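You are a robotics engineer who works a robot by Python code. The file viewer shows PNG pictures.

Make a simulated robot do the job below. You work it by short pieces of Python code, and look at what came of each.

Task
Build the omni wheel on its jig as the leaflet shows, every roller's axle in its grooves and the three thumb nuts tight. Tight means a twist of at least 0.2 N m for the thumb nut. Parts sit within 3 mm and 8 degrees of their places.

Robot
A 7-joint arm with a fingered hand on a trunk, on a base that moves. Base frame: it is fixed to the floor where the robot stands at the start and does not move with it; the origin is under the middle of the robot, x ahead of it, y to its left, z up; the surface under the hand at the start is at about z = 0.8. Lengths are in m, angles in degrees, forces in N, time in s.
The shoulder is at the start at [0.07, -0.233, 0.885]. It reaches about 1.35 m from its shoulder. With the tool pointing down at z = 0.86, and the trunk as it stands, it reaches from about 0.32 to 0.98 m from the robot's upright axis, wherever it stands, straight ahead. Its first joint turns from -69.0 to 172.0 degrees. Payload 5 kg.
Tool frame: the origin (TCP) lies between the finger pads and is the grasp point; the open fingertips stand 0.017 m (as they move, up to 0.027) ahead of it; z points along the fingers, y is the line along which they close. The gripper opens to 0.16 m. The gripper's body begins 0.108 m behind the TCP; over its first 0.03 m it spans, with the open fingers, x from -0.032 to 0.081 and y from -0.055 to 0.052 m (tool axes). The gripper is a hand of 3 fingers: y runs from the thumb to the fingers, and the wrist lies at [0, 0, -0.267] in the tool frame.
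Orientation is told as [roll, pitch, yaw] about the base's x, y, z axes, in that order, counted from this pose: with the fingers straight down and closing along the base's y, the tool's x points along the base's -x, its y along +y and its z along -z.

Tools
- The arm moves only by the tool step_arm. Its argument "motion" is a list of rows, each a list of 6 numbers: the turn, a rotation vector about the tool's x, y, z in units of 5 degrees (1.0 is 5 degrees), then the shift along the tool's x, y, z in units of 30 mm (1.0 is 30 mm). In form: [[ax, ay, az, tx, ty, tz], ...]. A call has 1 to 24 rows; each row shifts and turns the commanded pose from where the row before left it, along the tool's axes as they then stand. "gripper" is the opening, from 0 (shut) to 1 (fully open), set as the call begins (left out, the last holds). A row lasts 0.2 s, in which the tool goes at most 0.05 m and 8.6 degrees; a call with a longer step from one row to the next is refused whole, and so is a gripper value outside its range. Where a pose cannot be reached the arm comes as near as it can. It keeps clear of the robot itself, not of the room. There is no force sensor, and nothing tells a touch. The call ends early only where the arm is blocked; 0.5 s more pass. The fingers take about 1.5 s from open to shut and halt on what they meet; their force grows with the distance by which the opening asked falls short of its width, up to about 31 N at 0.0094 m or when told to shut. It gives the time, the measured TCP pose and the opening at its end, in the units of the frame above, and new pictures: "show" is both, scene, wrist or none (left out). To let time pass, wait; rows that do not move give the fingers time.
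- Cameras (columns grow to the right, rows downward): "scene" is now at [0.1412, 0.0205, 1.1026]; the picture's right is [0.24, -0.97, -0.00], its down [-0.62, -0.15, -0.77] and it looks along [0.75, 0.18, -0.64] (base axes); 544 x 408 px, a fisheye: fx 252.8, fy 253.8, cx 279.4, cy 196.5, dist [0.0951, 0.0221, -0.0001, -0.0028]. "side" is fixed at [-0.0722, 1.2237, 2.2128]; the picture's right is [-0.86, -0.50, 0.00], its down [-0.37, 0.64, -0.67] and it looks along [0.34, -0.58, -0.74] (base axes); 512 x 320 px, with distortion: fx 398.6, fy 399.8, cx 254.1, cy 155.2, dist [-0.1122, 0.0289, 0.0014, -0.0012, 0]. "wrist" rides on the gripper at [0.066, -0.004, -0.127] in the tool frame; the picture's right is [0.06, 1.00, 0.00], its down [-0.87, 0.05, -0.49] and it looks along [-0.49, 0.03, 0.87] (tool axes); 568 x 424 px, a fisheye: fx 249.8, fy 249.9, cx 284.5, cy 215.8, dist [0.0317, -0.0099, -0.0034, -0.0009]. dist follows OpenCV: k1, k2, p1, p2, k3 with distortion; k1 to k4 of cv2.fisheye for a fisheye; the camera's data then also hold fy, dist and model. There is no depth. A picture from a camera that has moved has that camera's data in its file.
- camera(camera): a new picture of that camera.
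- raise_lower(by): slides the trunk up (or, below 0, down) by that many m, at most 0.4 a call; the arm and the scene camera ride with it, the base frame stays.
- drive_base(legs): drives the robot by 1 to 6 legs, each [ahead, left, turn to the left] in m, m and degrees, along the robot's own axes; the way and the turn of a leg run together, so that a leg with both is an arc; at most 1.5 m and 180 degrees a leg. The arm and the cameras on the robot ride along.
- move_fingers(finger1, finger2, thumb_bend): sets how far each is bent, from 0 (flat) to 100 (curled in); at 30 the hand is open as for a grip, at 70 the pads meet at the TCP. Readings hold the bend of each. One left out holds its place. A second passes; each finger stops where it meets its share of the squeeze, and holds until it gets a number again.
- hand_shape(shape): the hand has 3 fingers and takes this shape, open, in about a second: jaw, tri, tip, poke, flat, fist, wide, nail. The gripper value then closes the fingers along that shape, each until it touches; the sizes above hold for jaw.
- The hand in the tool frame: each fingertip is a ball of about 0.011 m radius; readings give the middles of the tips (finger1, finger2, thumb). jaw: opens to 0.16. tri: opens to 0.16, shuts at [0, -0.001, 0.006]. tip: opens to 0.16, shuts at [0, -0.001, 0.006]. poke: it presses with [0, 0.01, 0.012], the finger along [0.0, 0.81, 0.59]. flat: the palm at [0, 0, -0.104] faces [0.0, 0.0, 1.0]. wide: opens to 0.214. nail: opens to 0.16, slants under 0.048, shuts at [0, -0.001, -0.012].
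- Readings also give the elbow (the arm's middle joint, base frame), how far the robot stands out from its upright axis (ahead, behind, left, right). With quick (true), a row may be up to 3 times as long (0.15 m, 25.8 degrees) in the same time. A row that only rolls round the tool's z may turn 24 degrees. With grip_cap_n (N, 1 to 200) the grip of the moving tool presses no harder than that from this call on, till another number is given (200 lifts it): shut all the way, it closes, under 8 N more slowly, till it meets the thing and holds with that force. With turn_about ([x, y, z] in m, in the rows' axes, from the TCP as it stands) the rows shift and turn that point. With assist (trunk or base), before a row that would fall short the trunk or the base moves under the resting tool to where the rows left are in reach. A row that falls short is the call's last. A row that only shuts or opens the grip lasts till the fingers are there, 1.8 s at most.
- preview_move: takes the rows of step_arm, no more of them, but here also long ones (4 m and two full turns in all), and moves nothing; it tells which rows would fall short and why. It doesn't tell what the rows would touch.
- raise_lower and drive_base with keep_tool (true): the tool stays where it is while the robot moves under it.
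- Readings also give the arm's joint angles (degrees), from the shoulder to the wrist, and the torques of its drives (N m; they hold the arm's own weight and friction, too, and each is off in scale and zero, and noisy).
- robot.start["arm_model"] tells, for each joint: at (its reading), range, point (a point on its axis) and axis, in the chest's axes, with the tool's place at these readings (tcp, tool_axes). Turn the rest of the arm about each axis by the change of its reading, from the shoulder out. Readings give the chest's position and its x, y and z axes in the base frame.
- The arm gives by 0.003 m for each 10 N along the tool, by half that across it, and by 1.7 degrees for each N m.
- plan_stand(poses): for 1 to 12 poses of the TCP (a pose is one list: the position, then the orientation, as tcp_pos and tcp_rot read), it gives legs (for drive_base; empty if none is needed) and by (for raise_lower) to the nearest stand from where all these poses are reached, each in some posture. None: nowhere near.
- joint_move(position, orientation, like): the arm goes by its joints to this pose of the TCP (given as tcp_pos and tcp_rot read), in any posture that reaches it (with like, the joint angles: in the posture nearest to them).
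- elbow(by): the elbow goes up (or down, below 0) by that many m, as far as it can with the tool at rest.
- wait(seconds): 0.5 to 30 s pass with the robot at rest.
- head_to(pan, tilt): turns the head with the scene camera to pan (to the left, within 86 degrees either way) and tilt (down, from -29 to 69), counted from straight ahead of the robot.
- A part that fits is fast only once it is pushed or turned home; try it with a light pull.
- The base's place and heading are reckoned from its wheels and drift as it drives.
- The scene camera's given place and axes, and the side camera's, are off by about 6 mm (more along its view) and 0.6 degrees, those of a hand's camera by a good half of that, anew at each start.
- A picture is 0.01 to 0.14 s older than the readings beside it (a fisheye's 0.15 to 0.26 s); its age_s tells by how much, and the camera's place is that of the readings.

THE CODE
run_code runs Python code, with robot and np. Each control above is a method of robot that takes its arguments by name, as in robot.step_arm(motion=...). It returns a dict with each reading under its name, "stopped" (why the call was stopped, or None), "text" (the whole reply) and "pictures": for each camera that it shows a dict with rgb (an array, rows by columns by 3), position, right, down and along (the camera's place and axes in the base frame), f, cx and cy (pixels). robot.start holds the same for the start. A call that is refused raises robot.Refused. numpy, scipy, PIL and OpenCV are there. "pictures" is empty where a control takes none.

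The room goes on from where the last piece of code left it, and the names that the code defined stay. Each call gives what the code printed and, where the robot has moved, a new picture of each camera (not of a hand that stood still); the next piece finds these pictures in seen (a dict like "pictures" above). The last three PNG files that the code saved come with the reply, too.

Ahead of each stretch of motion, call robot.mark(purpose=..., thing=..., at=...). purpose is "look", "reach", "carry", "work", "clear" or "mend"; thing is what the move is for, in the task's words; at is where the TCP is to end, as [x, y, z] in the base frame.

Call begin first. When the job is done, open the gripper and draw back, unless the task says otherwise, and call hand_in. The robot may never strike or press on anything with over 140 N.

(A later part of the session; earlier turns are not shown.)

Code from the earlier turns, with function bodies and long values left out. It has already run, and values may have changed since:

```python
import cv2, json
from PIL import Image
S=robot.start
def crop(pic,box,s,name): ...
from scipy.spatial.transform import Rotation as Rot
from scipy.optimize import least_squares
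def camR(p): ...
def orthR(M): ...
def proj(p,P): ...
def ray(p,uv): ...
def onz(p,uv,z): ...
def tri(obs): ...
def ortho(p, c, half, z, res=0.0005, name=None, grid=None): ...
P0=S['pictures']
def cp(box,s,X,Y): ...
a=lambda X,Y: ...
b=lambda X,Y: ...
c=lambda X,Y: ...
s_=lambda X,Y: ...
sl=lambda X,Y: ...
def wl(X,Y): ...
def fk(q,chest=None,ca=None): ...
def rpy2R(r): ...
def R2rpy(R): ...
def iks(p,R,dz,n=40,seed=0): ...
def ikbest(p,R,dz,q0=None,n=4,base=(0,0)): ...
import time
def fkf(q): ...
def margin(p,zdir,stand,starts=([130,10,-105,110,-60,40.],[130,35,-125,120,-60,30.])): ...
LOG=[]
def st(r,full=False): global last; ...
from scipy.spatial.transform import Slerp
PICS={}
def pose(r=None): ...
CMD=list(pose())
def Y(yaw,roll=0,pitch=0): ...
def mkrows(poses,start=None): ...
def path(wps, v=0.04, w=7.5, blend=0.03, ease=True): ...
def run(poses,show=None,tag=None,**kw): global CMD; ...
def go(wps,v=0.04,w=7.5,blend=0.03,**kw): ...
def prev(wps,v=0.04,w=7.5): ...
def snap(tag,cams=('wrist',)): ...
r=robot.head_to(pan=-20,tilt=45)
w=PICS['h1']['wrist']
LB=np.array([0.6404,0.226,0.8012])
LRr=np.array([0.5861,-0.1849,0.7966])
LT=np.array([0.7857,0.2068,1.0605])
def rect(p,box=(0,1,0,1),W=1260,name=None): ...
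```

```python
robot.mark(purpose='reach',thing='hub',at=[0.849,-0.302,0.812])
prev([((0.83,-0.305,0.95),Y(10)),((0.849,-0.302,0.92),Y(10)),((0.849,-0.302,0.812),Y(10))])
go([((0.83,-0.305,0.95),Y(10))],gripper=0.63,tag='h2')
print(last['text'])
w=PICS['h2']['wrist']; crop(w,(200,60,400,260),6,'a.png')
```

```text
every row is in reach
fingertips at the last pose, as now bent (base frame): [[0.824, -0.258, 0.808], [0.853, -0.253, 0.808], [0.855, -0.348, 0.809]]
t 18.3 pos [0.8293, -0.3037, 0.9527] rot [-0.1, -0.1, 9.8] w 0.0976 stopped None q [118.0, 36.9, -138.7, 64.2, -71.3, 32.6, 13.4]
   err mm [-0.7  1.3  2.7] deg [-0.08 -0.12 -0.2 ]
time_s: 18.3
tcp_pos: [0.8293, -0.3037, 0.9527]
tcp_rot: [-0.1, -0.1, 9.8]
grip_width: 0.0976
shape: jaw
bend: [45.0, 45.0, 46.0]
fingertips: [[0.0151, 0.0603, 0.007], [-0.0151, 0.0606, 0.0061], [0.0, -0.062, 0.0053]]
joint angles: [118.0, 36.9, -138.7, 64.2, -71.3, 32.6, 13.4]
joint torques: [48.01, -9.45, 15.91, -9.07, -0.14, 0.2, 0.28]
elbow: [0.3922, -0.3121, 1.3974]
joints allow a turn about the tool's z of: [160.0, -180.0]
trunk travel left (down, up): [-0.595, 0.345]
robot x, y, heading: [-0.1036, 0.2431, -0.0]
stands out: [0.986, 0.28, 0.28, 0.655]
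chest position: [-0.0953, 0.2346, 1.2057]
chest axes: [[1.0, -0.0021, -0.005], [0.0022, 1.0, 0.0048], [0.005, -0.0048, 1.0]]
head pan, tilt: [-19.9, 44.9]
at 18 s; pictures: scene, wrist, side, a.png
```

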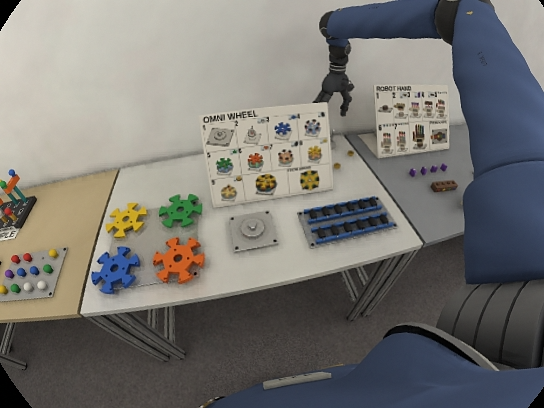

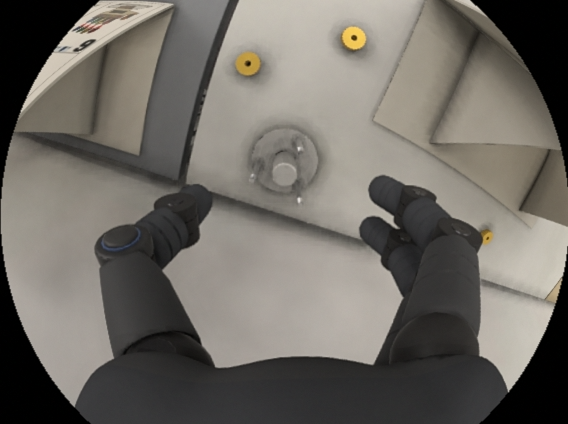

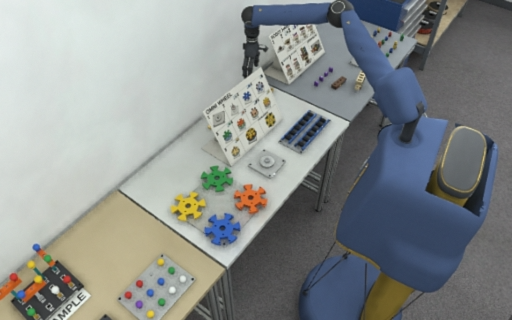

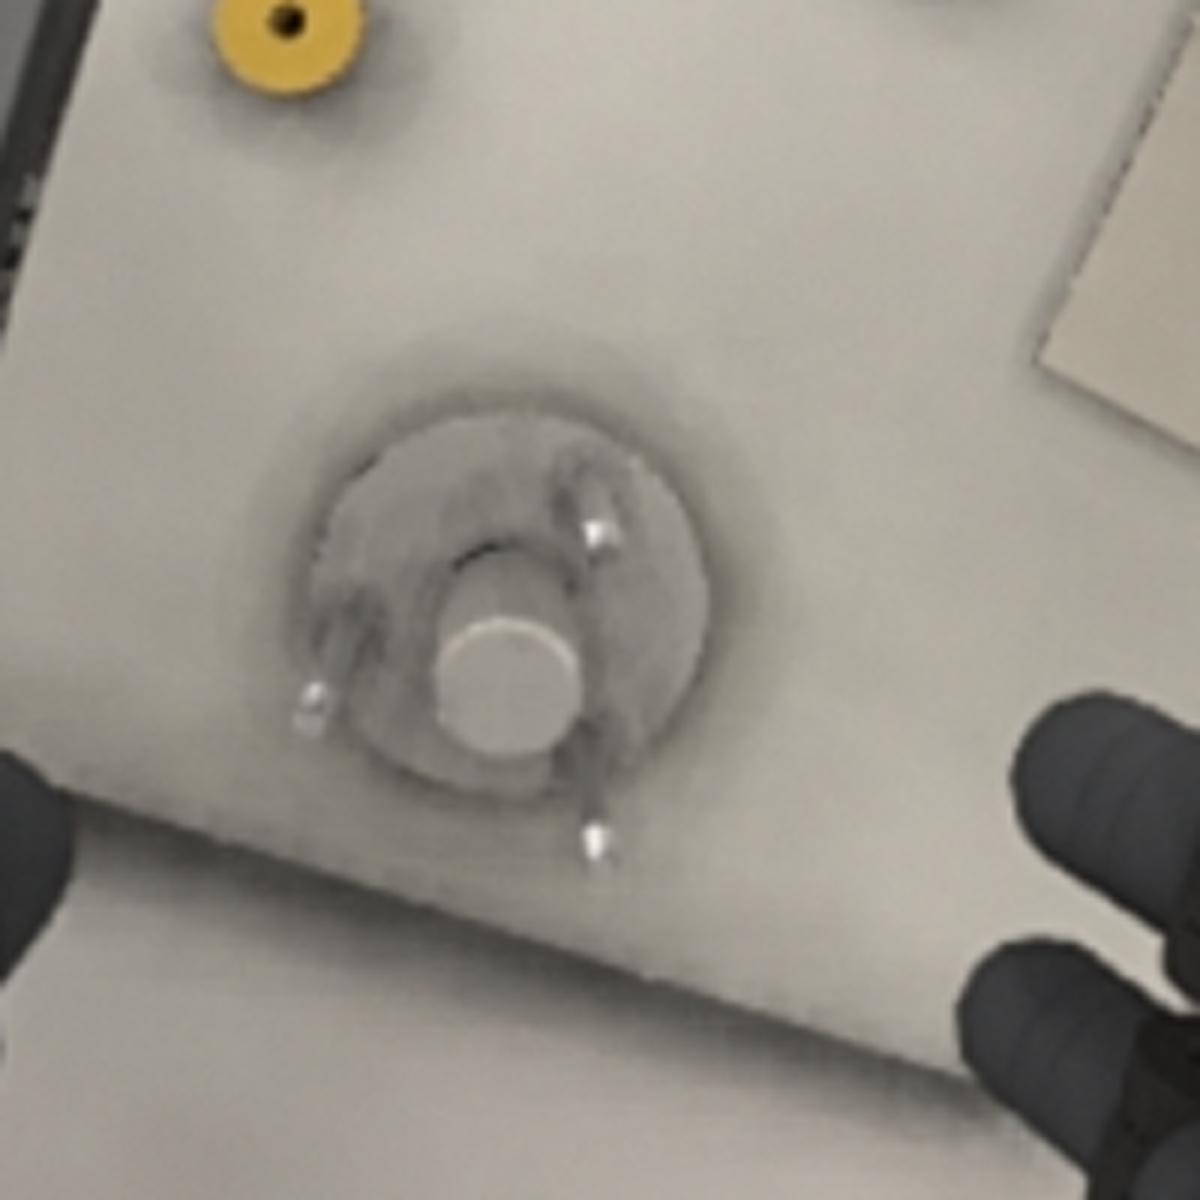

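```python
q=robot.camera(camera='wrist'); print(q.keys()); print(q['text'])
for k in ('position','right','down','along','age_s'): print(k,PICS['h2']['wrist'][k],seen['wrist'][k],q['pictures']['wrist'][k])
print(np.abs(PICS['h2']['wrist']['rgb'].astype(int)-seen['wrist']['rgb']).mean(),np.abs(q['pictures']['wrist']['rgb'].astype(int)-seen['wrist']['rgb']).mean())
def intool(w,r):
    p,R=pose(r); return R.T@(w['position']-p), camR(w)@R
for t in ('s1','h1','h2'): print(intool(PICS[t]['wrist'],PICS[t]['r']))
print(intool(P0['wrist'],S))
```

```text
dict_keys(['stopped', 'text', 'taken', 'pictures'])
taken
position [ 0.7648 -0.3203  1.0812] [ 0.7648 -0.3203  1.0812] [ 0.7648 -0.3203  1.0812]
right [-0.2332  0.9724 -0.0026] [-0.2332  0.9724 -0.0026] [-0.2332  0.9724 -0.0026]
down [0.8469 0.2045 0.4908] [0.8469 0.2045 0.4908] [0.8469 0.2045 0.4908]
along [ 0.4778  0.1122 -0.8713] [ 0.4778  0.1122 -0.8713] [ 0.4778  0.1122 -0.8713]
age_s 0.181 0.181 0.181
4.667462518823633 0.9725437926299938
(array([ 0.0673, -0.0023, -0.1273]), array([[ 0.0616,  0.9981, -0.0013],
       [-0.8697,  0.0532, -0.4908],
       [-0.4899,  0.0313,  0.8713]]))
(array([ 0.0651, -0.0024, -0.1269]), array([[ 0.0598,  0.9982, -0.0009],
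       [-0.8695,  0.0517, -0.4913],
       [-0.4904,  0.0302,  0.871 ]]))
(array([ 0.0662, -0.0056, -0.1286]), array([[ 0.0643,  0.9979,  0.0007],
       [-0.8702,  0.0565, -0.4894],
       [-0.4884,  0.0308,  0.8721]]))
(array([ 0.065 , -0.0045, -0.1274]), array([[ 0.0621,  0.9981,  0.0003],
       [-0.8687,  0.0543, -0.4922],
       [-0.4913,  0.0304,  0.8704]]))
at 18 s; pictures: none, as the robot has not moved
```

```python
PICS['h2']['wrist']=seen['wrist']
PICS['s0']={'wrist':P0['wrist'],'scene':P0['scene'],'r':{k:v for k,v in S.items() if k!='pictures'}}
cs=[intool(PICS[t]['wrist'],PICS[t]['r']) for t in ('s0','s1','h1','h2')]
CP0=np.array([0.066,-0.0038,-0.1273]); CR0=orthR(np.mean([c[1] for c in cs],0)); print(CR0)
CP=CP0.copy(); CR=CR0.copy()
def toolcam(w,cp=None,cr=None):
    cp=CP if cp is None else cp; cr=CR if cr is None else cr
    d=dict(w); d['position']=cp; d['right'],d['down'],d['along']=cr; return d
def ballpts(cam,c,r,n=72):
    v=np.array(c)-cam['position']; d=np.linalg.norm(v); v=v/d
    u=np.cross(v,[1,0,0]);u/=np.linalg.norm(u);w_=np.cross(v,u); a=np.linspace(0,2*np.pi,n,endpoint=False)
    rr=r*np.sqrt(1-(r/d)**2); cc=cam['position']+v*(d-r*r/d)
    return cc+rr*(np.cos(a)[:,None]*u+np.sin(a)[:,None]*w_)
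def circ(c,r,n=90,R=None):
    a=np.linspace(0,2*np.pi,n,endpoint=False); q=np.c_[r*np.cos(a),r*np.sin(a),0*a]
    return np.array(c)+(q if R is None else q@R.T)
def over(cam,box,s,sets,name,gamma=1.0,rad=1):
    x0,y0,x1,y1=box
    im=cam['rgb'][y0:y1,x0:x1]
    if gamma!=1: im=(255*(im/255.)**gamma).astype(np.uint8)
    im=cv2.resize(im,None,fx=s,fy=s,interpolation=cv2.INTER_CUBIC)
    cols=[(255,0,0),(0,255,0),(0,255,255),(255,0,255),(255,255,0),(255,255,255)]
    for i,P in enumerate(sets):
        P=np.atleast_2d(P); uv=proj(cam,P) if P.shape[1]==3 else P
        for u in uv: cv2.circle(im,(int(round((u[0]-x0+.5)*s-.5)),int(round((u[1]-y0+.5)*s-.5))),rad,cols[i%6],-1)
    if name: Image.fromarray(im).save(name)
    return im
for t,n in (('s1','a.png'),('h1','b.png'),('h2','c.png')):
    cam=toolcam(PICS[t]['wrist'])
    over(cam,(110,150,470,280),4,[ballpts(cam,f,0.011) for f in PICS[t]['r']['fingertips']],n,0.6)
```

```text
[[ 0.062   0.9981 -0.0003]
 [-0.8695  0.0539 -0.4909]
 [-0.49    0.0307  0.8712]]
at 18 s; pictures: a.png, b.png, c.png
```

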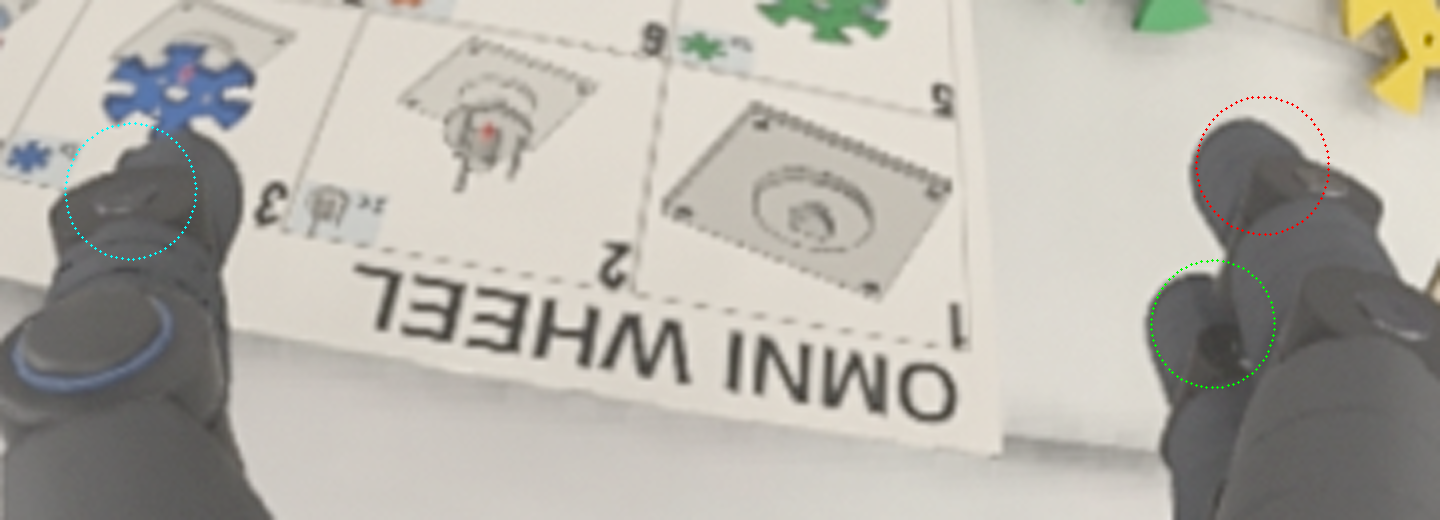

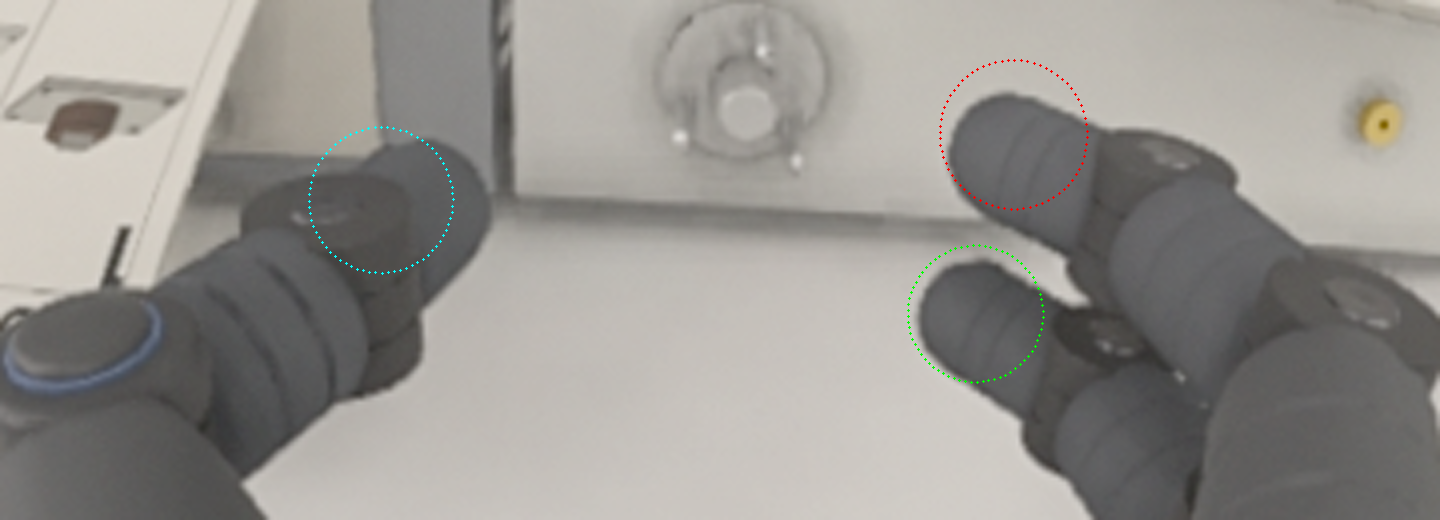

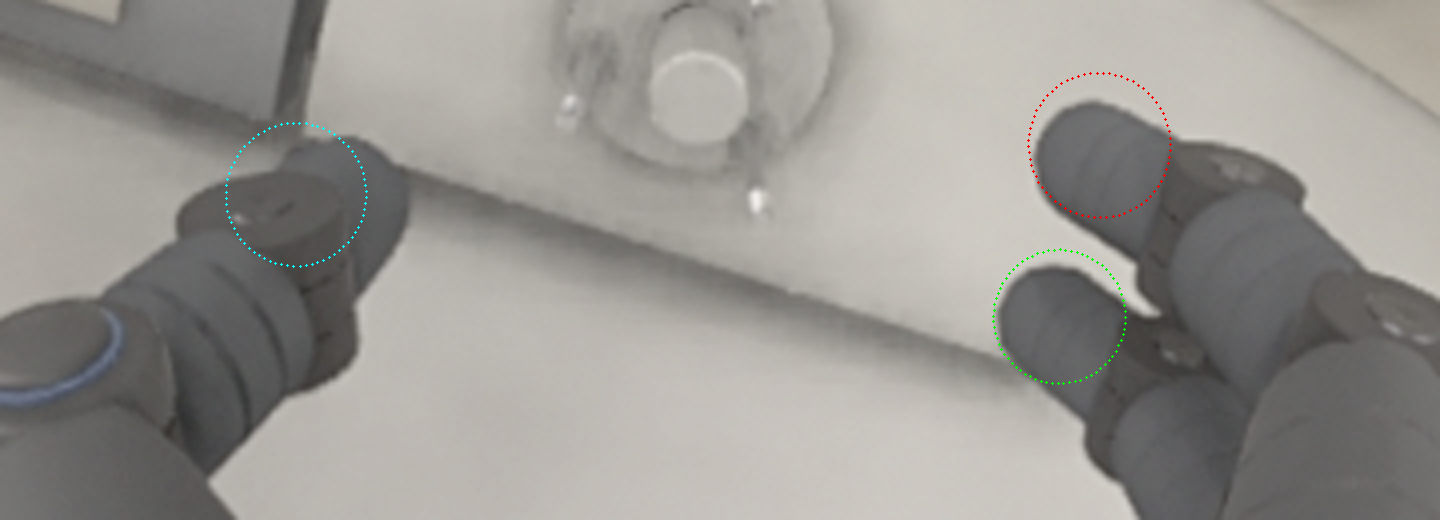

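```python
from scipy.ndimage import map_coordinates, gaussian_filter
def gray(im): return im.astype(float).mean(2)
def radial_edges(g,c,r0,r1,angs,sign=1):
    out=[]; rr=np.arange(r0,r1,0.1)
    for a in np.radians(angs):
        d=np.array([np.cos(a),np.sin(a)]); p=np.array(c)+rr[:,None]*d
        v=map_coordinates(g,[p[:,1],p[:,0]],order=3,mode='nearest'); dv=np.gradient(v)*sign
        out.append(p[np.argmax(dv)])
    return np.array(out)
e=lambda X,Y:cp((110,150),4,X,Y)
BALL=[]
for t,L in [('h1',[(0,e(1010,152),range(120,290,10)),(1,e(977,320),range(120,290,10)),(2,e(428,203),range(-100,40,10))]),
            ('h2',[(0,e(1093,158),range(120,290,10)),(1,e(1053,322),range(170,290,10)),(2,e(347,200),range(-85,-40,8))]),
            ('s1',[(0,e(1243,173),range(140,290,10)),(1,e(1195,325),range(160,260,10)),(2,e(185,188),range(-20,40,10))])]:
    g=gaussian_filter(gray(PICS[t]['wrist']['rgb']),0.5)
    for i,c_,an in L:
        E=radial_edges(g,c_,10,20,list(an)); BALL.append((t,i,E))
        cam=toolcam(PICS[t]['wrist']); rs=ray(cam,E); f=np.array(PICS[t]['r']['fingertips'][i])
        def res(x):
            v=np.array([x[0],x[1],1.]);v/=np.linalg.norm(v); return np.arccos(rs@v)-x[2]
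        v=f-CP; s=least_squares(res,[v[0]/v[2],v[1]/v[2],0.06])
        print(t,i,f,'seen at z',np.round(CP+np.array([s.x[0],s.x[1],1])*v[2],4),'r',round(s.x[2]*np.linalg.norm(v),4),'rms px',round(np.std(s.fun)*250,2))
def res(x):
    o=[]
    for t,i,E in BALL:
        cam=toolcam(PICS[t]['wrist'],CP0+x[:3],CR0); rs=ray(cam,E); v=np.array(PICS[t]['r']['fingertips'][i])-cam['position']
        o+=list((np.linalg.norm(np.cross(rs,v),axis=1)-x[3+(i==2)])/0.0004/np.sqrt(len(E)/3))
    return np.r_[o,x[:3]/0.004]
s=least_squares(res,[0,0,0,0.01,0.01]); print(s.x,np.std(s.fun))
```

```text
h1 0 [0.0158 0.0458 0.0063] seen at z [0.0123 0.046  0.0063] r 0.0094 rms px 0.18
h1 1 [-0.0153  0.0459  0.0061] seen at z [-0.0163  0.0463  0.0061] r 0.0096 rms px 0.17
h1 2 [-0.0002 -0.048   0.0051] seen at z [-0.0022 -0.0425  0.0051] r 0.0114 rms px 0.22
h2 0 [0.0151 0.0603 0.007 ] seen at z [0.0121 0.0602 0.007 ] r 0.0095 rms px 0.17
h2 1 [-0.0151  0.0606  0.0061] seen at z [-0.0158  0.0593  0.0061] r 0.009 rms px 0.16
h2 2 [ 0.     -0.062   0.0053] seen at z [-0.0027 -0.0561  0.0053] r 0.0121 rms px 0.08
s1 0 [0.0149 0.0898 0.0059] seen at z [0.0125 0.0875 0.0059] r 0.0096 rms px 0.09
s1 1 [-0.0152  0.0903  0.006 ] seen at z [-0.0158  0.0873  0.006 ] r 0.0093 rms px 0.07
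s1 2 [-0.0007 -0.0922  0.0055] seen at z [-0.0022 -0.0846  0.0055] r 0.0123 rms px 0.09
[ 0.0063 -0.0034 -0.0087  0.01    0.0118] 0.40971635407339274
at 18 s; pictures: none, as the robot has not moved
```

```python
def dark(w,uv,r=4,it=3,frac=0.5):
    g=w['rgb'].astype(float).max(2) if False else gray(w['rgb']); uv=np.array(uv,float)
    for _ in range(it):
        xs,ys=np.meshgrid(np.arange(-r,r+.01,.25),np.arange(-r,r+.01,.25)); m=xs**2+ys**2<=r*r
        v=map_coordinates(g,[ys[m]+uv[1],xs[m]+uv[0]],order=3,mode='nearest')
        lo=v.min(); hi=np.percentile(v,75); wt=np.clip(lo+(hi-lo)*(frac+.2)-v,0,(hi-lo)*.4)
        uv=uv+np.array([wt@xs[m],wt@ys[m]])/wt.sum()
    return uv
OBS=[]
def add(t,n,uv,r=4,cam='wrist',ref=True):
    u=dark(PICS[t][cam],uv,r) if ref else np.array(uv,float); OBS.append((t,cam,n,u)); return u
for t,dx in (('s0',0),('s1',-1.5)):
    for n,C in [('jFL',(429,323)),('jFR',(113,264)),('jNL',(488,39))]: print(t,n,add(t,n,c(*C)+[dx,0]))
h1a=lambda X,Y:cp((240,65),9,X,Y); h1b=lambda X,Y:cp((330,20),6,X,Y)
for n,u,r in [('n1',h1a(663,190),3.5),('n2',h1a(165,497),3.5),('n3',h1b(755,966),2.5),('jFR',h1b(855,99),3.5),('jFL',h1b(1062,209),3)]: print(n,u,add('h1',n,u,r))
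for n,u,r in [('n1',(354,37.5),5),('n2',(247.5,63.5),5),('n3',(487.5,238),2.5)]: print(n,u,add('h2',n,u,r))
XP={'jFL':[0.5727,0.1801,0.8056],'jFR':[0.5597,0.0683,0.8058],'jNL':[0.4618,0.1937,0.8038],'n1':[0.696,-0.2645,0.806],'n2':[0.752,-0.364,0.806],'n3':[0.879,0.055,0.806]}
def tcpest(t):
    d=PICS[t]; p,R=pose(d['r']); w=d['wrist']
    R2=orthR(camR(w)).T@CR0; Rm=orthR(R+R2); p2=w['position']-Rm@CP0
    return (p+p2)/2,Rm
def wcam(t,dp=np.zeros(3),dr=np.zeros(3),cp_=None,cr_=None):
    p,R=tcpest(t); R=Rot.from_rotvec(dr).as_matrix()@R; p=p+dp
    cp_=CP if cp_ is None else cp_; cr_=CR if cr_ is None else cr_
    return toolcam(PICS[t]['wrist'],p+R@cp_,cr_@R.T)
DP={}
def BA(useball=True,verbose=True,fixf=True):
    global CP,CR
    obs=[o for o in OBS if o[1]=='wrist']
    cnt={}
    for o in obs: cnt[o[2]]=cnt.get(o[2],0)+1
    obs=[o for o in obs if cnt[o[2]]>1]
    ns=sorted({o[2] for o in obs}); ts=sorted({o[0] for o in obs})
    by={t:[(ns.index(o[2]),o[3]) for o in obs if o[0]==t] for t in ts}
    x0=np.r_[CP-CP0,0,0,0,0.01,0.0118,np.ravel([XP[n] for n in ns]),np.zeros(6*len(ts))]
    def un(x): return CP0+x[:3],CR0@Rot.from_rotvec(x[3:6]).as_matrix().T,x[8:8+3*len(ns)].reshape(-1,3),x[8+3*len(ns):].reshape(-1,6)
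    def res(x,sep=False):
        cp_,cr_,X,D=un(x); o=[];px={}
        for t,d in zip(ts,D):
            cam=wcam(t,d[:3],d[3:],cp_,cr_); e_=proj(cam,X[[i for i,_ in by[t]]])-np.array([u for _,u in by[t]]); px[t]=e_
            o+=list(e_.ravel()/0.2)+list(d[:3]/([0.004,0.004,0.001] if t=='s0' else 0.0007))+list(d[3:]/np.radians([0.1,0.1,0.4] if t=='s0' else 0.08))
        if sep: return px
        if useball:
            for t,i,E in BALL:
                cam=toolcam(PICS[t]['wrist'],cp_,cr_); rs=ray(cam,E); v=np.array(PICS[t]['r']['fingertips'][i])-cam['position']
                o+=list((np.linalg.norm(np.cross(rs,v),axis=1)-x[6+(i==2)])/0.0005/np.sqrt(len(E)/3))
        return np.r_[o,x[:3]/0.006,x[3:6]/np.radians(0.35),(x[6]-0.0105)/0.001,(x[7]-0.012)/0.001]
    s=least_squares(res,x0,x_scale=1e-3); cp_,cr_,X,D=un(s.x)
    sd_=np.sqrt(np.diag(np.linalg.inv(s.jac.T@s.jac)))
    print('cam off mm',np.round(s.x[:3]*1e3,1),'+-',np.round(sd_[:3]*1e3,1),'rot',np.round(np.degrees(s.x[3:6]),2),'+-',np.round(np.degrees(sd_[3:6]),2),'r',s.x[6:8],'cost',round(s.cost,1))
    CP,CR=cp_,cr_
    for i,n in enumerate(ns):
        XP[n]=X[i]
        if verbose: print(n,X[i],np.round(sd_[8+3*i:11+3*i]*1e3,1))
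    px=res(s.x,True)
    for t,d in zip(ts,D):
        DP[t]=d
        if verbose: print(t,np.round(d[:3]*1e3,1),np.round(np.degrees(d[3:]),2),'px',np.round(np.abs(px[t]).max(),2))
def wc(t):
    d=DP.get(t,np.zeros(6)); return wcam(t,d[:3],d[3:])
BA(False); BA(True)
```

```text
s0 jFL [325.4528  64.1736]
s0 jFR [262.2009  52.5638]
s0 jNL [337.2597   7.359 ]
s1 jFL [324.3233  64.3801]
s1 jFR [261.068   52.8616]
s1 jNL [336.1105   7.4079]
n1 [313.2222  85.6667] [313.2987  85.7079]
n2 [257.8889 119.7778] [257.7885 120.0178]
n3 [455.4167 180.5833] [455.4922 180.7174]
jFR [472.0833  36.0833] [472.125   36.0914]
jFL [506.5833  54.4167] [506.6324  54.6689]
n1 (354, 37.5) [353.6955  37.3765]
n2 (247.5, 63.5) [247.6713  63.1648]
n3 (487.5, 238) [487.2175 237.9262]
cam off mm [ 4.  -0.7  0.1] +- [4.1 4.4 6. ] rot [-0.15  0.15 -0.09] +- [0.3  0.29 0.16] r [0.0105 0.012 ] cost 1.1
jFL [0.5648 0.1797 0.8021] [4.2 4.5 6.8]
jFR [0.552  0.0682 0.8018] [4.1 4.6 6.4]
jNL [0.4472 0.1958 0.784 ] [313.7 161.6 908.3]
n1 [ 0.689  -0.2657  0.8113] [4.  4.2 6.9]
n2 [ 0.7442 -0.3634  0.8104] [3.9 4.6 7.6]
n3 [0.8681 0.0499 0.8151] [4.4 5.2 7. ]
h1 [-0.1  0.2 -0. ] [ 0.02  0.   -0.01] px 0.06
h2 [ 0.  -0.2  0. ] [-0.01  0.    0.02] px 0.04
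s0 [-1.  -2.9 -0.1] [-0.01  0.   -0.02] px 0.04
s1 [0.  0.1 0. ] [ 0.01 -0.    0.  ] px 0.03
cam off mm [ 6.5 -3.9 -8.5] +- [0.7 0.7 0.8] rot [-0.14 -0.06 -0.06] +- [0.22 0.25 0.13] r [0.0101 0.0119] cost 6.3
jFL [0.5641 0.1765 0.8099] [1.6 1.6 2.6]
jFR [0.5512 0.065  0.8098] [1.5 1.7 2.1]
jNL [0.4461 0.1929 0.7905] [308.5 160.7 904.4]
n1 [ 0.6879 -0.2689  0.8191] [1.3 1.2 3.1]
n2 [ 0.7431 -0.3668  0.8183] [1.1 1.3 4.4]
n3 [0.8673 0.0465 0.8242] [1.7 3.4 3.4]
h1 [0.  0.1 0. ] [ 0.02 -0.   -0.02] px 0.06
h2 [-0.1 -0.1 -0. ] [-0.01  0.    0.02] px 0.04
s0 [-1.  -3.  -0.1] [-0.01  0.   -0.02] px 0.04
s1 [0.1 0.1 0. ] [ 0.01 -0.    0.  ] px 0.04
at 18 s; pictures: none, as the robot has not moved
```

```python
h2a=lambda X,Y:cp((200,60),6,X,Y)
A,B=wc('h1'),wc('h2')
for n,u1,u2 in [('post',h1a(510,1020),h2a(508,688)),('s1',h1a(544,880),h2a(598,533)),('s2',h1a(622,1128),h2a(596,840)),('s3',h1a(360,1073),h2a(315,698)),('foot',h1b(68,660),h2a(1036,362))]:
    print(n,tri([(A,u1),(B,u2)]))
def fitcirc(views,c0,r0,fix=None):
    def res(x):
        z=x[2] if fix is None else fix
        return np.concatenate([np.linalg.norm(onz(cam,E,z)[:,:2]-x[:2],axis=1)-x[3] for cam,E in views])*1000
    s=least_squares(res,np.r_[c0,r0],loss='soft_l1',f_scale=0.3,x_scale=1e-3); return s.x,np.median(np.abs(s.fun))
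EA=radial_edges(gaussian_filter(gray(A['rgb']),.5),h1a(503,945),16,24,list(range(-170,30,8)),-1)
EB=radial_edges(gaussian_filter(gray(B['rgb']),.5),h2a(508,603),29,37,list(range(-170,40,8))+list(range(95,130,8)),-1)
x,e_=fitcirc([(A,EA),(B,EB)],[0.84,-0.305,0.812],0.039); print(x,e_)
for z in (0.806,0.81,0.814,0.818): print(z,fitcirc([(B,EB)],[0.84,-0.305,0.812],0.039,z),fitcirc([(A,EA)],[0.84,-0.305,0.812],0.039,z))
over(B,(230,110,340,220),10,[EB,circ(x[:3],x[3])],'a.png');
over(A,(265,140,330,205),14,[EA,circ(x[:3],x[3])],'b.png');
```

```text
post (array([ 0.8372, -0.3059,  0.8679]), [array([0., 0.]), array([-0. , -0.1])])
s1 (array([ 0.8091, -0.2989,  0.8712]), [array([0., 0.]), array([-0., -0.])])
s2 (array([ 0.8625, -0.2847,  0.8624]), [array([ 0. , -0.2]), array([-0.1,  0.3])])
s3 (array([ 0.8305, -0.3331,  0.9067]), [array([-0.1,  0. ]), array([ 0.1, -0. ])])
foot (array([ 0.7685, -0.2183,  0.806 ]), [array([-0.1, -0.1]), array([0.1, 0.2])])
[ 0.8387 -0.3054  0.8217  0.037 ] 0.2536604204304502
0.806 (array([ 0.8432, -0.3045,  0.812 ,  0.0391]), np.float64(0.1528616157006439)) (array([ 0.8441, -0.3044,  0.812 ,  0.0381]), np.float64(0.2447891632574098))
0.81 (array([ 0.8421, -0.3048,  0.8125,  0.0386]), np.float64(0.15086709220989147)) (array([ 0.8427, -0.3045,  0.812 ,  0.0378]), np.float64(0.24257905942794838))
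0.814 (array([ 0.8409, -0.3051,  0.812 ,  0.038 ]), np.float64(0.14886726111477608)) (array([ 0.8413, -0.3047,  0.8121,  0.0375]), np.float64(0.2403568793887048))
0.818 (array([ 0.8397, -0.3053,  0.8121,  0.0375]), np.float64(0.14688345751408607)) (array([ 0.8399, -0.3048,  0.8121,  0.0371]), np.float64(0.23816222454291908))
at 18 s; pictures: a.png, b.png
```

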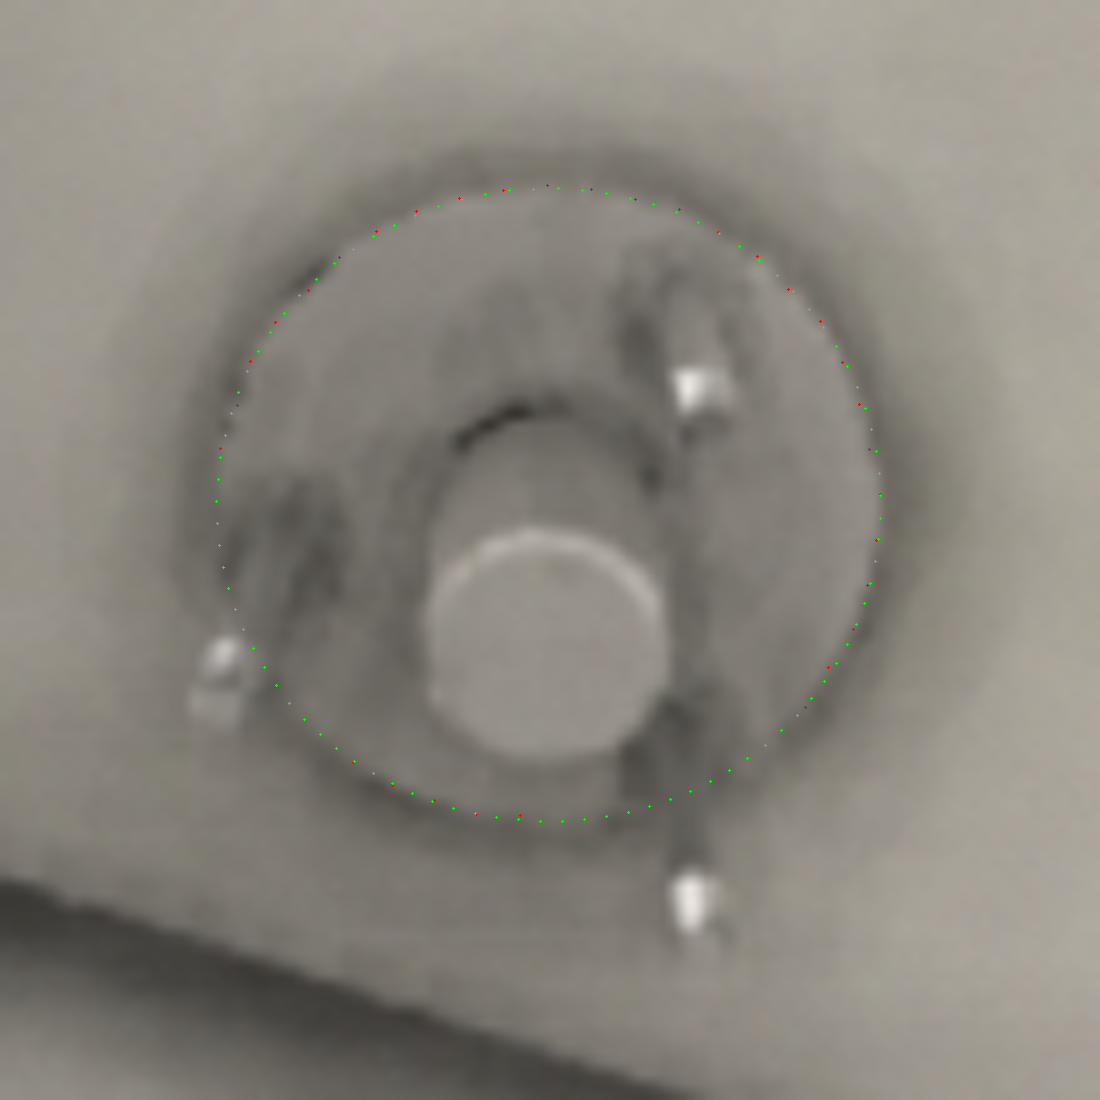

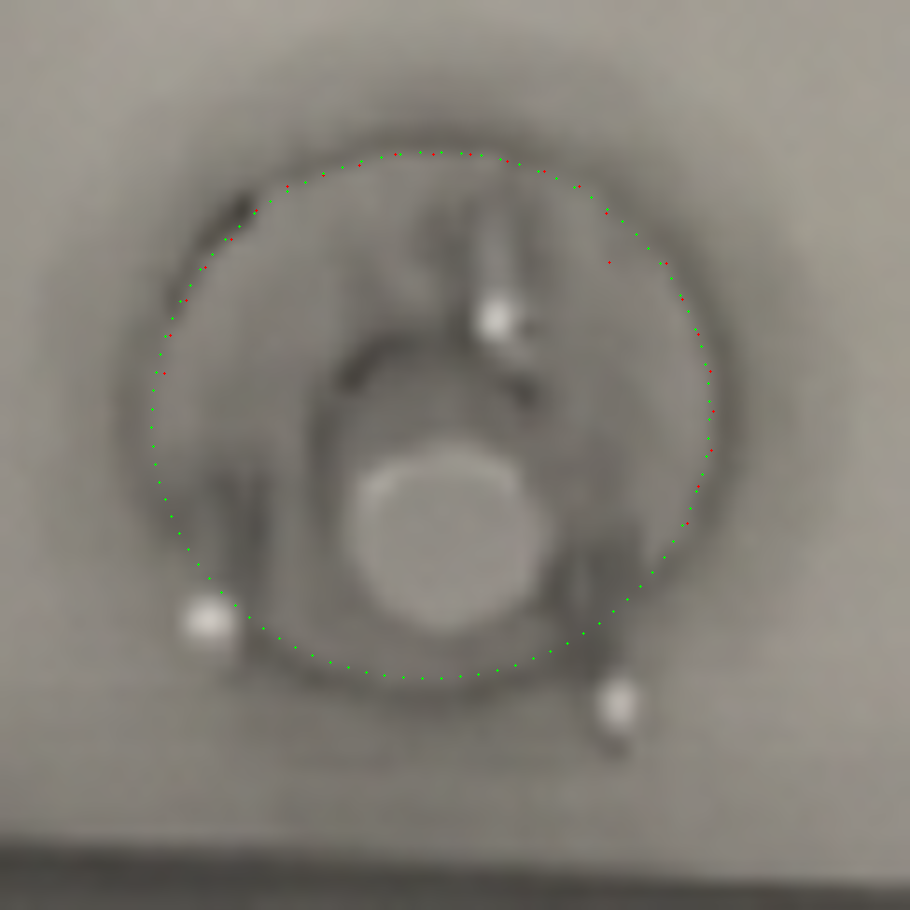

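```python
def snap(tag,cams=('wrist',)):
    time.sleep(0.35)
    d={}
    for cn in cams:
        q=robot.camera(camera=cn); d[cn]=q['pictures'][cn]
    d['r']={k:v for k,v in last.items() if k!='pictures'}; d['cmd']=[CMD[0].copy(),CMD[1].copy()]
    PICS[tag]=d
    p,R=tcpest(tag); print(tag,'tcp est',p,'minus cmd mm',np.round((p-CMD[0])*1e3,1),'deg',np.round(np.degrees(Rot.from_matrix(R@CMD[1].T).as_rotvec()),2))
    return d
go([((0.840,-0.305,0.915),Y(10)),((0.840,-0.305,0.845),Y(10))],v=0.03,tag='h3')
w=PICS['h3']['wrist']; crop(w,(170,80,420,290),5,'a.png')
print(np.abs(w['rgb'].astype(int)-robot.camera(camera='wrist')['pictures']['wrist']['rgb']).mean())
```

```text
t 19.7 pos [0.8387, -0.3035, 0.8489] rot [-0.1, 0.0, 9.8] w 0.0976 stopped None q [108.0, 38.3, -131.5, 61.5, -69.6, 26.0, 13.0]
   err mm [-1.3  1.5  3.9] deg [-0.1  -0.02 -0.2 ]
h3 tcp est [ 0.8388 -0.3039  0.8484] minus cmd mm [-1.2  1.1  3.4] deg [-0.12 -0.   -0.19]
1.2790576003188945
at 20 s; pictures: scene, wrist, side, a.png
```

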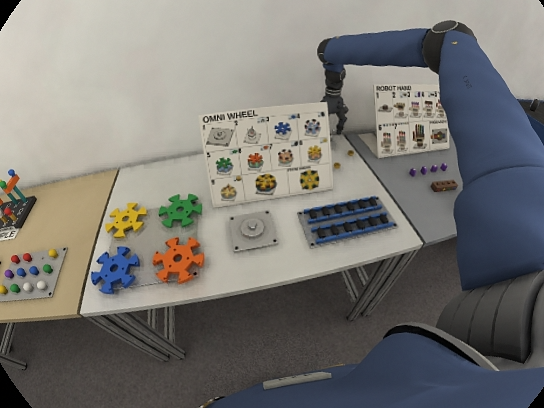

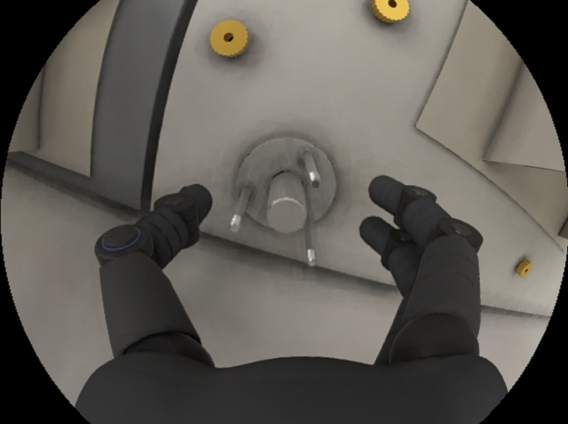

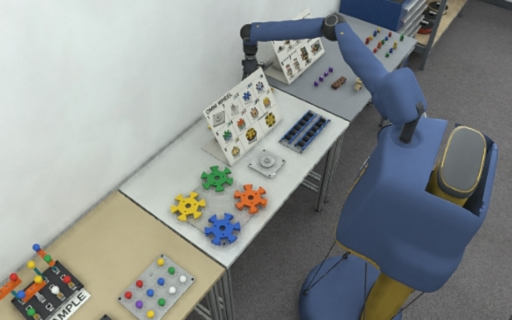

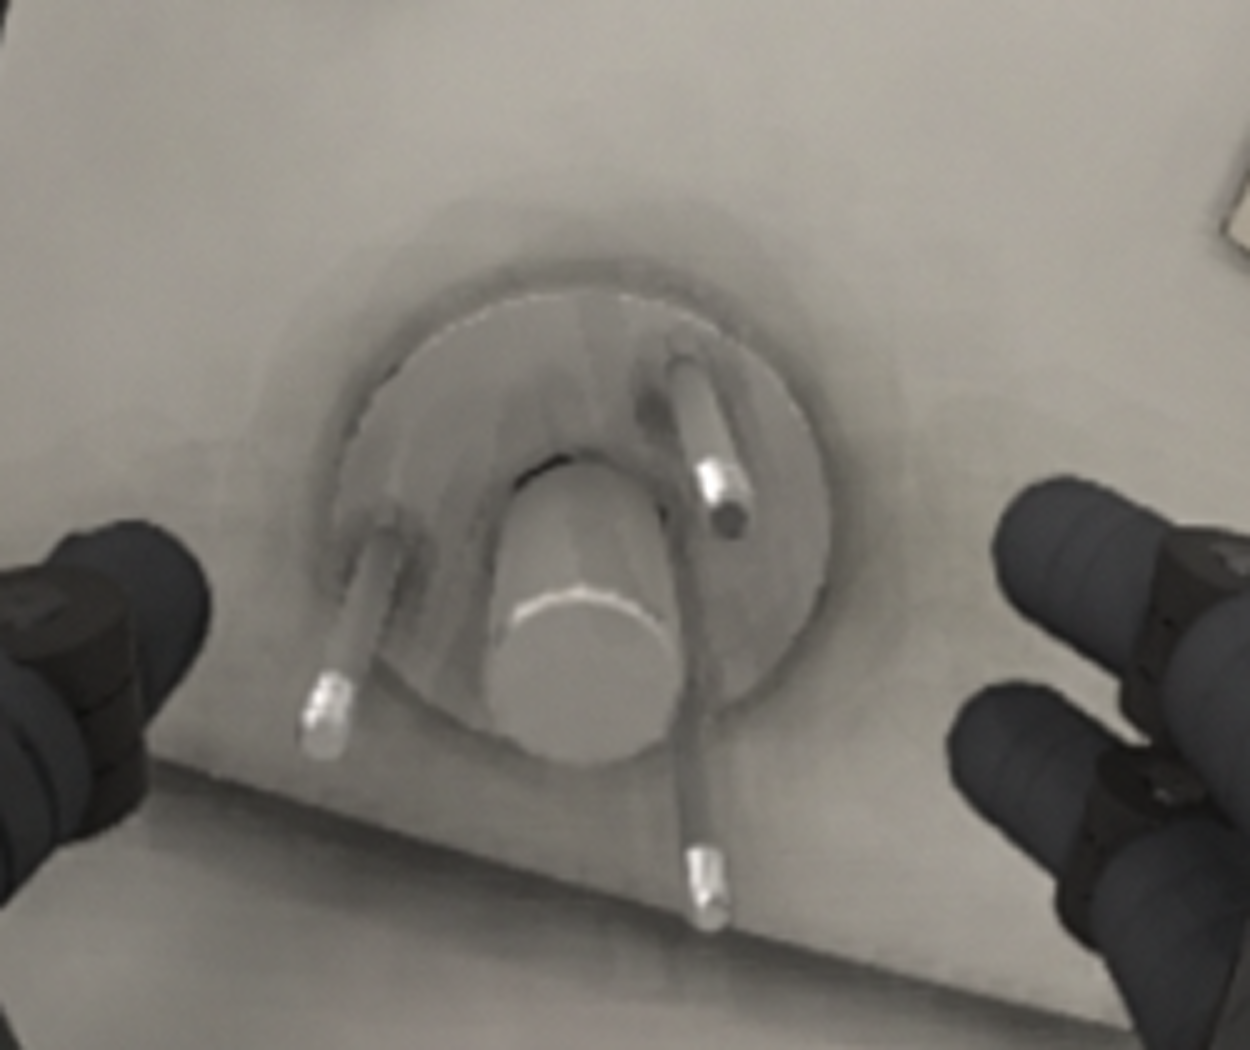

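```python
for n,u,r in [('n1',(391.5,4),5),('n2',(228.5,37),7),('n3',(526,268),2.5)]:
    if n!='n1': print(n,u,add('h3',n,u,r))
h3a=lambda X,Y:cp((170,80),5,X,Y)
add('h1','foot',h1b(68,660),ref=False);add('h2','foot',h2a(1036,362),ref=False);add('h3','foot',h3a(1226,232),ref=False);XP['foot']=[0.7685,-0.2183,0.806]
BA()
A,B,C=wc('h1'),wc('h2'),wc('h3')
EC=radial_edges(gaussian_filter(gray(C['rgb']),.5),h3a(583,520),43,53,list(range(-170,40,6)),-1)
x,e_=fitcirc([(A,EA),(B,EB),(C,EC)],[0.84,-0.305,0.812],0.039); print(x,e_)
print('post',tri([(A,h1a(510,1020)),(B,h2a(508,688)),(C,h3a(584,682))]))
for n,u2,u3 in [('s1',h2a(603,547),h3a(729,518)),('s2',h2a(597,858),h3a(710,917)),('s3',h2a(309,722),h3a(323,742))]:
    print(n,tri([(B,u2),(C,u3)]))
over(C,(220,120,350,280),8,[EC,circ(x[:3],x[3]),circ(x[:3]-[0,0,0.012],x[3])],'a.png');
crop(C,(200,0,420,70),7,'b.png');crop(C,(505,245,545,290),16,'c.png')
```

```text
n2 (228.5, 37) [228.1576  37.0941]
n3 (526, 268) [525.9059 270.1438]
cam off mm [ 5.5 -3.6 -9.1] +- [0.5 0.6 0.7] rot [-0.03  0.34 -0.04] +- [0.18 0.18 0.13] r [0.0101 0.0118] cost 16.1
foot [ 0.7674 -0.2169  0.7989] [0.7 1.1 1.9]
jFL [0.562  0.1757 0.8121] [1.3 1.5 2.2]
jFR [0.549  0.0645 0.812 ] [1.2 1.5 1.8]
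jNL [0.4481 0.1901 0.8048] [301.5 152.3 864.8]
n1 [ 0.6854 -0.2681  0.8122] [0.9 0.9 2.2]
n2 [ 0.7418 -0.3687  0.8075] [0.7 0.9 2.2]
n3 [0.8693 0.0547 0.814 ] [1.2 2.2 2. ]
h1 [-0.3 -0.1  0.5] [ 0.04  0.01 -0.04] px 0.14
h2 [ 0.   0.1 -1.7] [-0.11  0.01  0.03] px 0.22
h3 [0.3 0.1 1.2] [ 0.06 -0.    0.01] px 0.14
s0 [-1.  -3.  -0.1] [-0.01  0.   -0.02] px 0.04
s1 [0.  0.1 0. ] [ 0.01 -0.    0.  ] px 0.04
[ 0.8406 -0.3052  0.8097  0.0382] 0.2255384097143362
post (array([ 0.8395, -0.3056,  0.8572]), [array([0.2, 0.2]), array([-0.1, -0.5]), array([-0.3,  0.1])])
s1 (array([ 0.8097, -0.2983,  0.8735]), [array([-0.,  0.]), array([ 0., -0.])])
s2 (array([ 0.8598, -0.2855,  0.8712]), [array([ 0.4, -0.1]), array([-0.6,  0.1])])
s3 (array([ 0.8509, -0.3349,  0.8634]), [array([0.7, 0.3]), array([-1.2, -0.4])])
at 20 s; pictures: a.png, b.png, c.png
```

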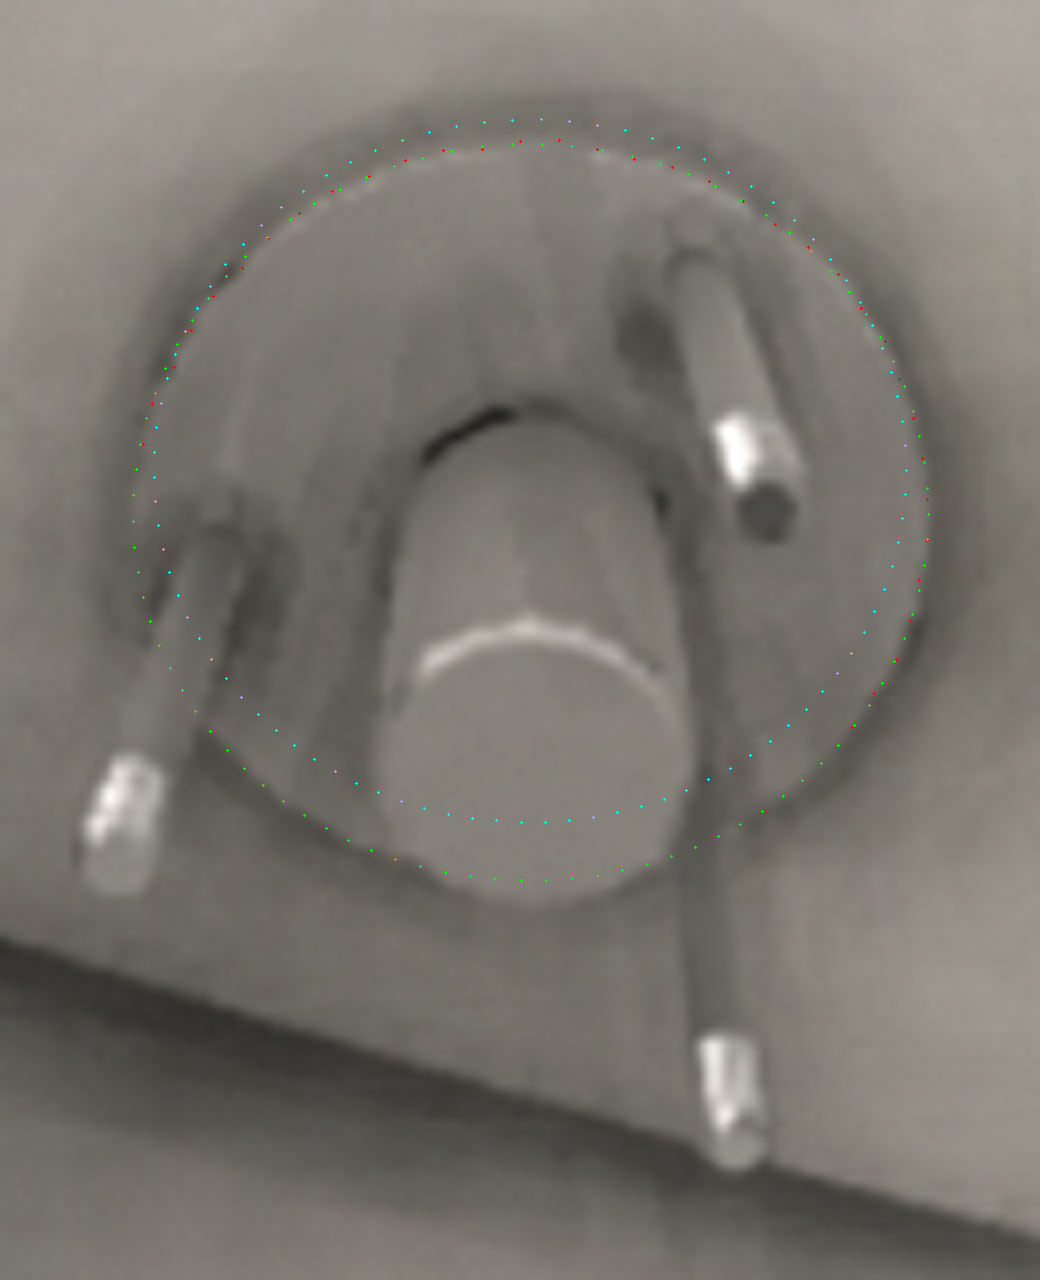

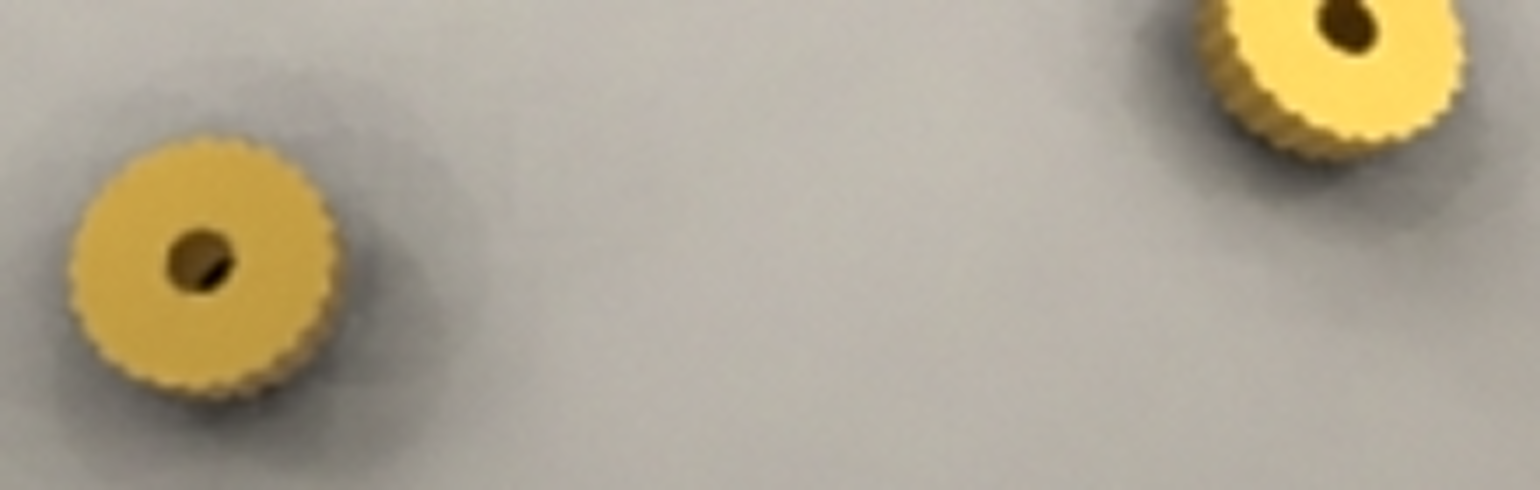

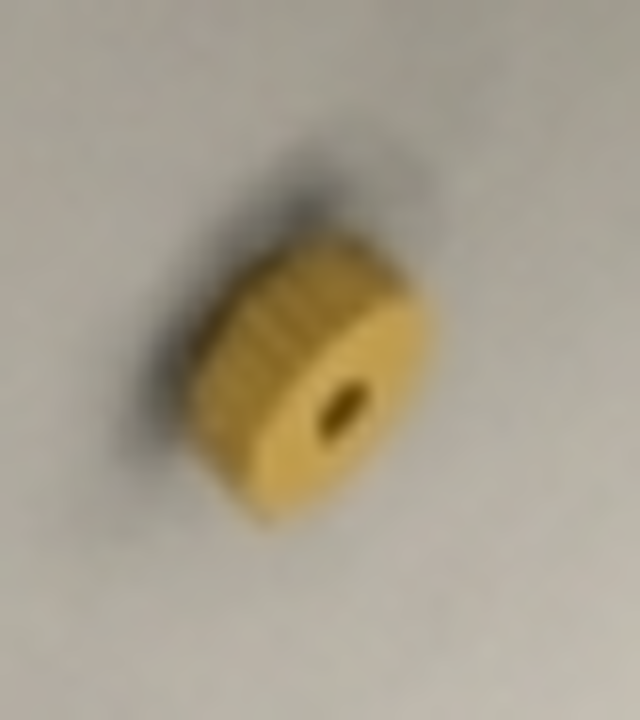

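```python
CMD=[CMD[0]+np.array([-1.1,0.8,3.3])*1e-3, Rot.from_euler('z',-0.15,degrees=True).as_matrix()@CMD[1]]
R=Y(10); tgt=np.array([0.8404,-0.3053,0.8155])-R[:,1]*0.0013
go([(tgt,R)],v=0.012,tag='h4')
print(last['joint torques'],LOG[-2]['joint torques'])
def grip(g,n=1,**kw): return run([(CMD[0].copy(),CMD[1].copy())]*n,gripper=g,**kw)
grip(0.0,tag='h5'); print(last['text'])
crop(PICS['h5']['wrist'],(160,100,410,330),5,'a.png')
```

```text
t 20.9 pos [0.8395, -0.307, 0.8175] rot [0.5, 0.1, 10.4] w 0.0974 stopped None q [105.4, 38.2, -131.1, 59.9, -67.9, 26.1, 12.0]
   err mm [-1.1 -0.4  2. ] deg [0.47 0.19 0.4 ]
h4 tcp est [ 0.8398 -0.3069  0.8177] minus cmd mm [-0.8 -0.3  2.2] deg [0.46 0.2  0.39]
[47.15, -5.26, 14.12, -6.33, 0.58, -0.69, 0.22] [51.03, -4.43, 17.09, -7.34, 0.06, -0.24, 0.2]
t 21.6 pos [0.8399, -0.3044, 0.8173] rot [0.4, 0.1, 10.4] w 0.0907 stopped None q [105.4, 38.1, -131.1, 59.9, -67.9, 25.9, 12.1]
   err mm [-0.7  2.2  1.8] deg [0.38 0.17 0.4 ]
h5 tcp est [ 0.8408 -0.3052  0.8176] minus cmd mm [0.1 1.3 2.1] deg [0.37 0.1  0.36]
time_s: 21.6
tcp_pos: [0.8399, -0.3044, 0.8173]
tcp_rot: [0.4, 0.1, 10.4]
grip_width: 0.0907
shape: jaw
bend: [48.0, 48.0, 47.0]
fingertips: [[0.0147, 0.0562, 0.0063], [-0.0149, 0.0559, 0.0067], [0.0, -0.0565, 0.0048]]
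joint angles: [105.4, 38.1, -131.1, 59.9, -67.9, 25.9, 12.1]
joint torques: [46.51, -1.99, 13.35, -6.42, 0.06, -1.07, 0.17]
elbow: [0.4174, -0.3205, 1.3035]
joints allow a turn about the tool's z of: [170.0, -190.0]
trunk travel left (down, up): [-0.595, 0.345]
robot x, y, heading: [-0.1037, 0.2432, -0.0]
stands out: [0.997, 0.28, 0.28, 0.661]
chest position: [-0.0951, 0.2338, 1.2044]
chest axes: [[1.0, -0.0021, -0.0047], [0.0021, 1.0, 0.0044], [0.0046, -0.0044, 1.0]]
head pan, tilt: [-19.9, 44.9]
at 22 s; pictures: scene, wrist, side, a.png
```

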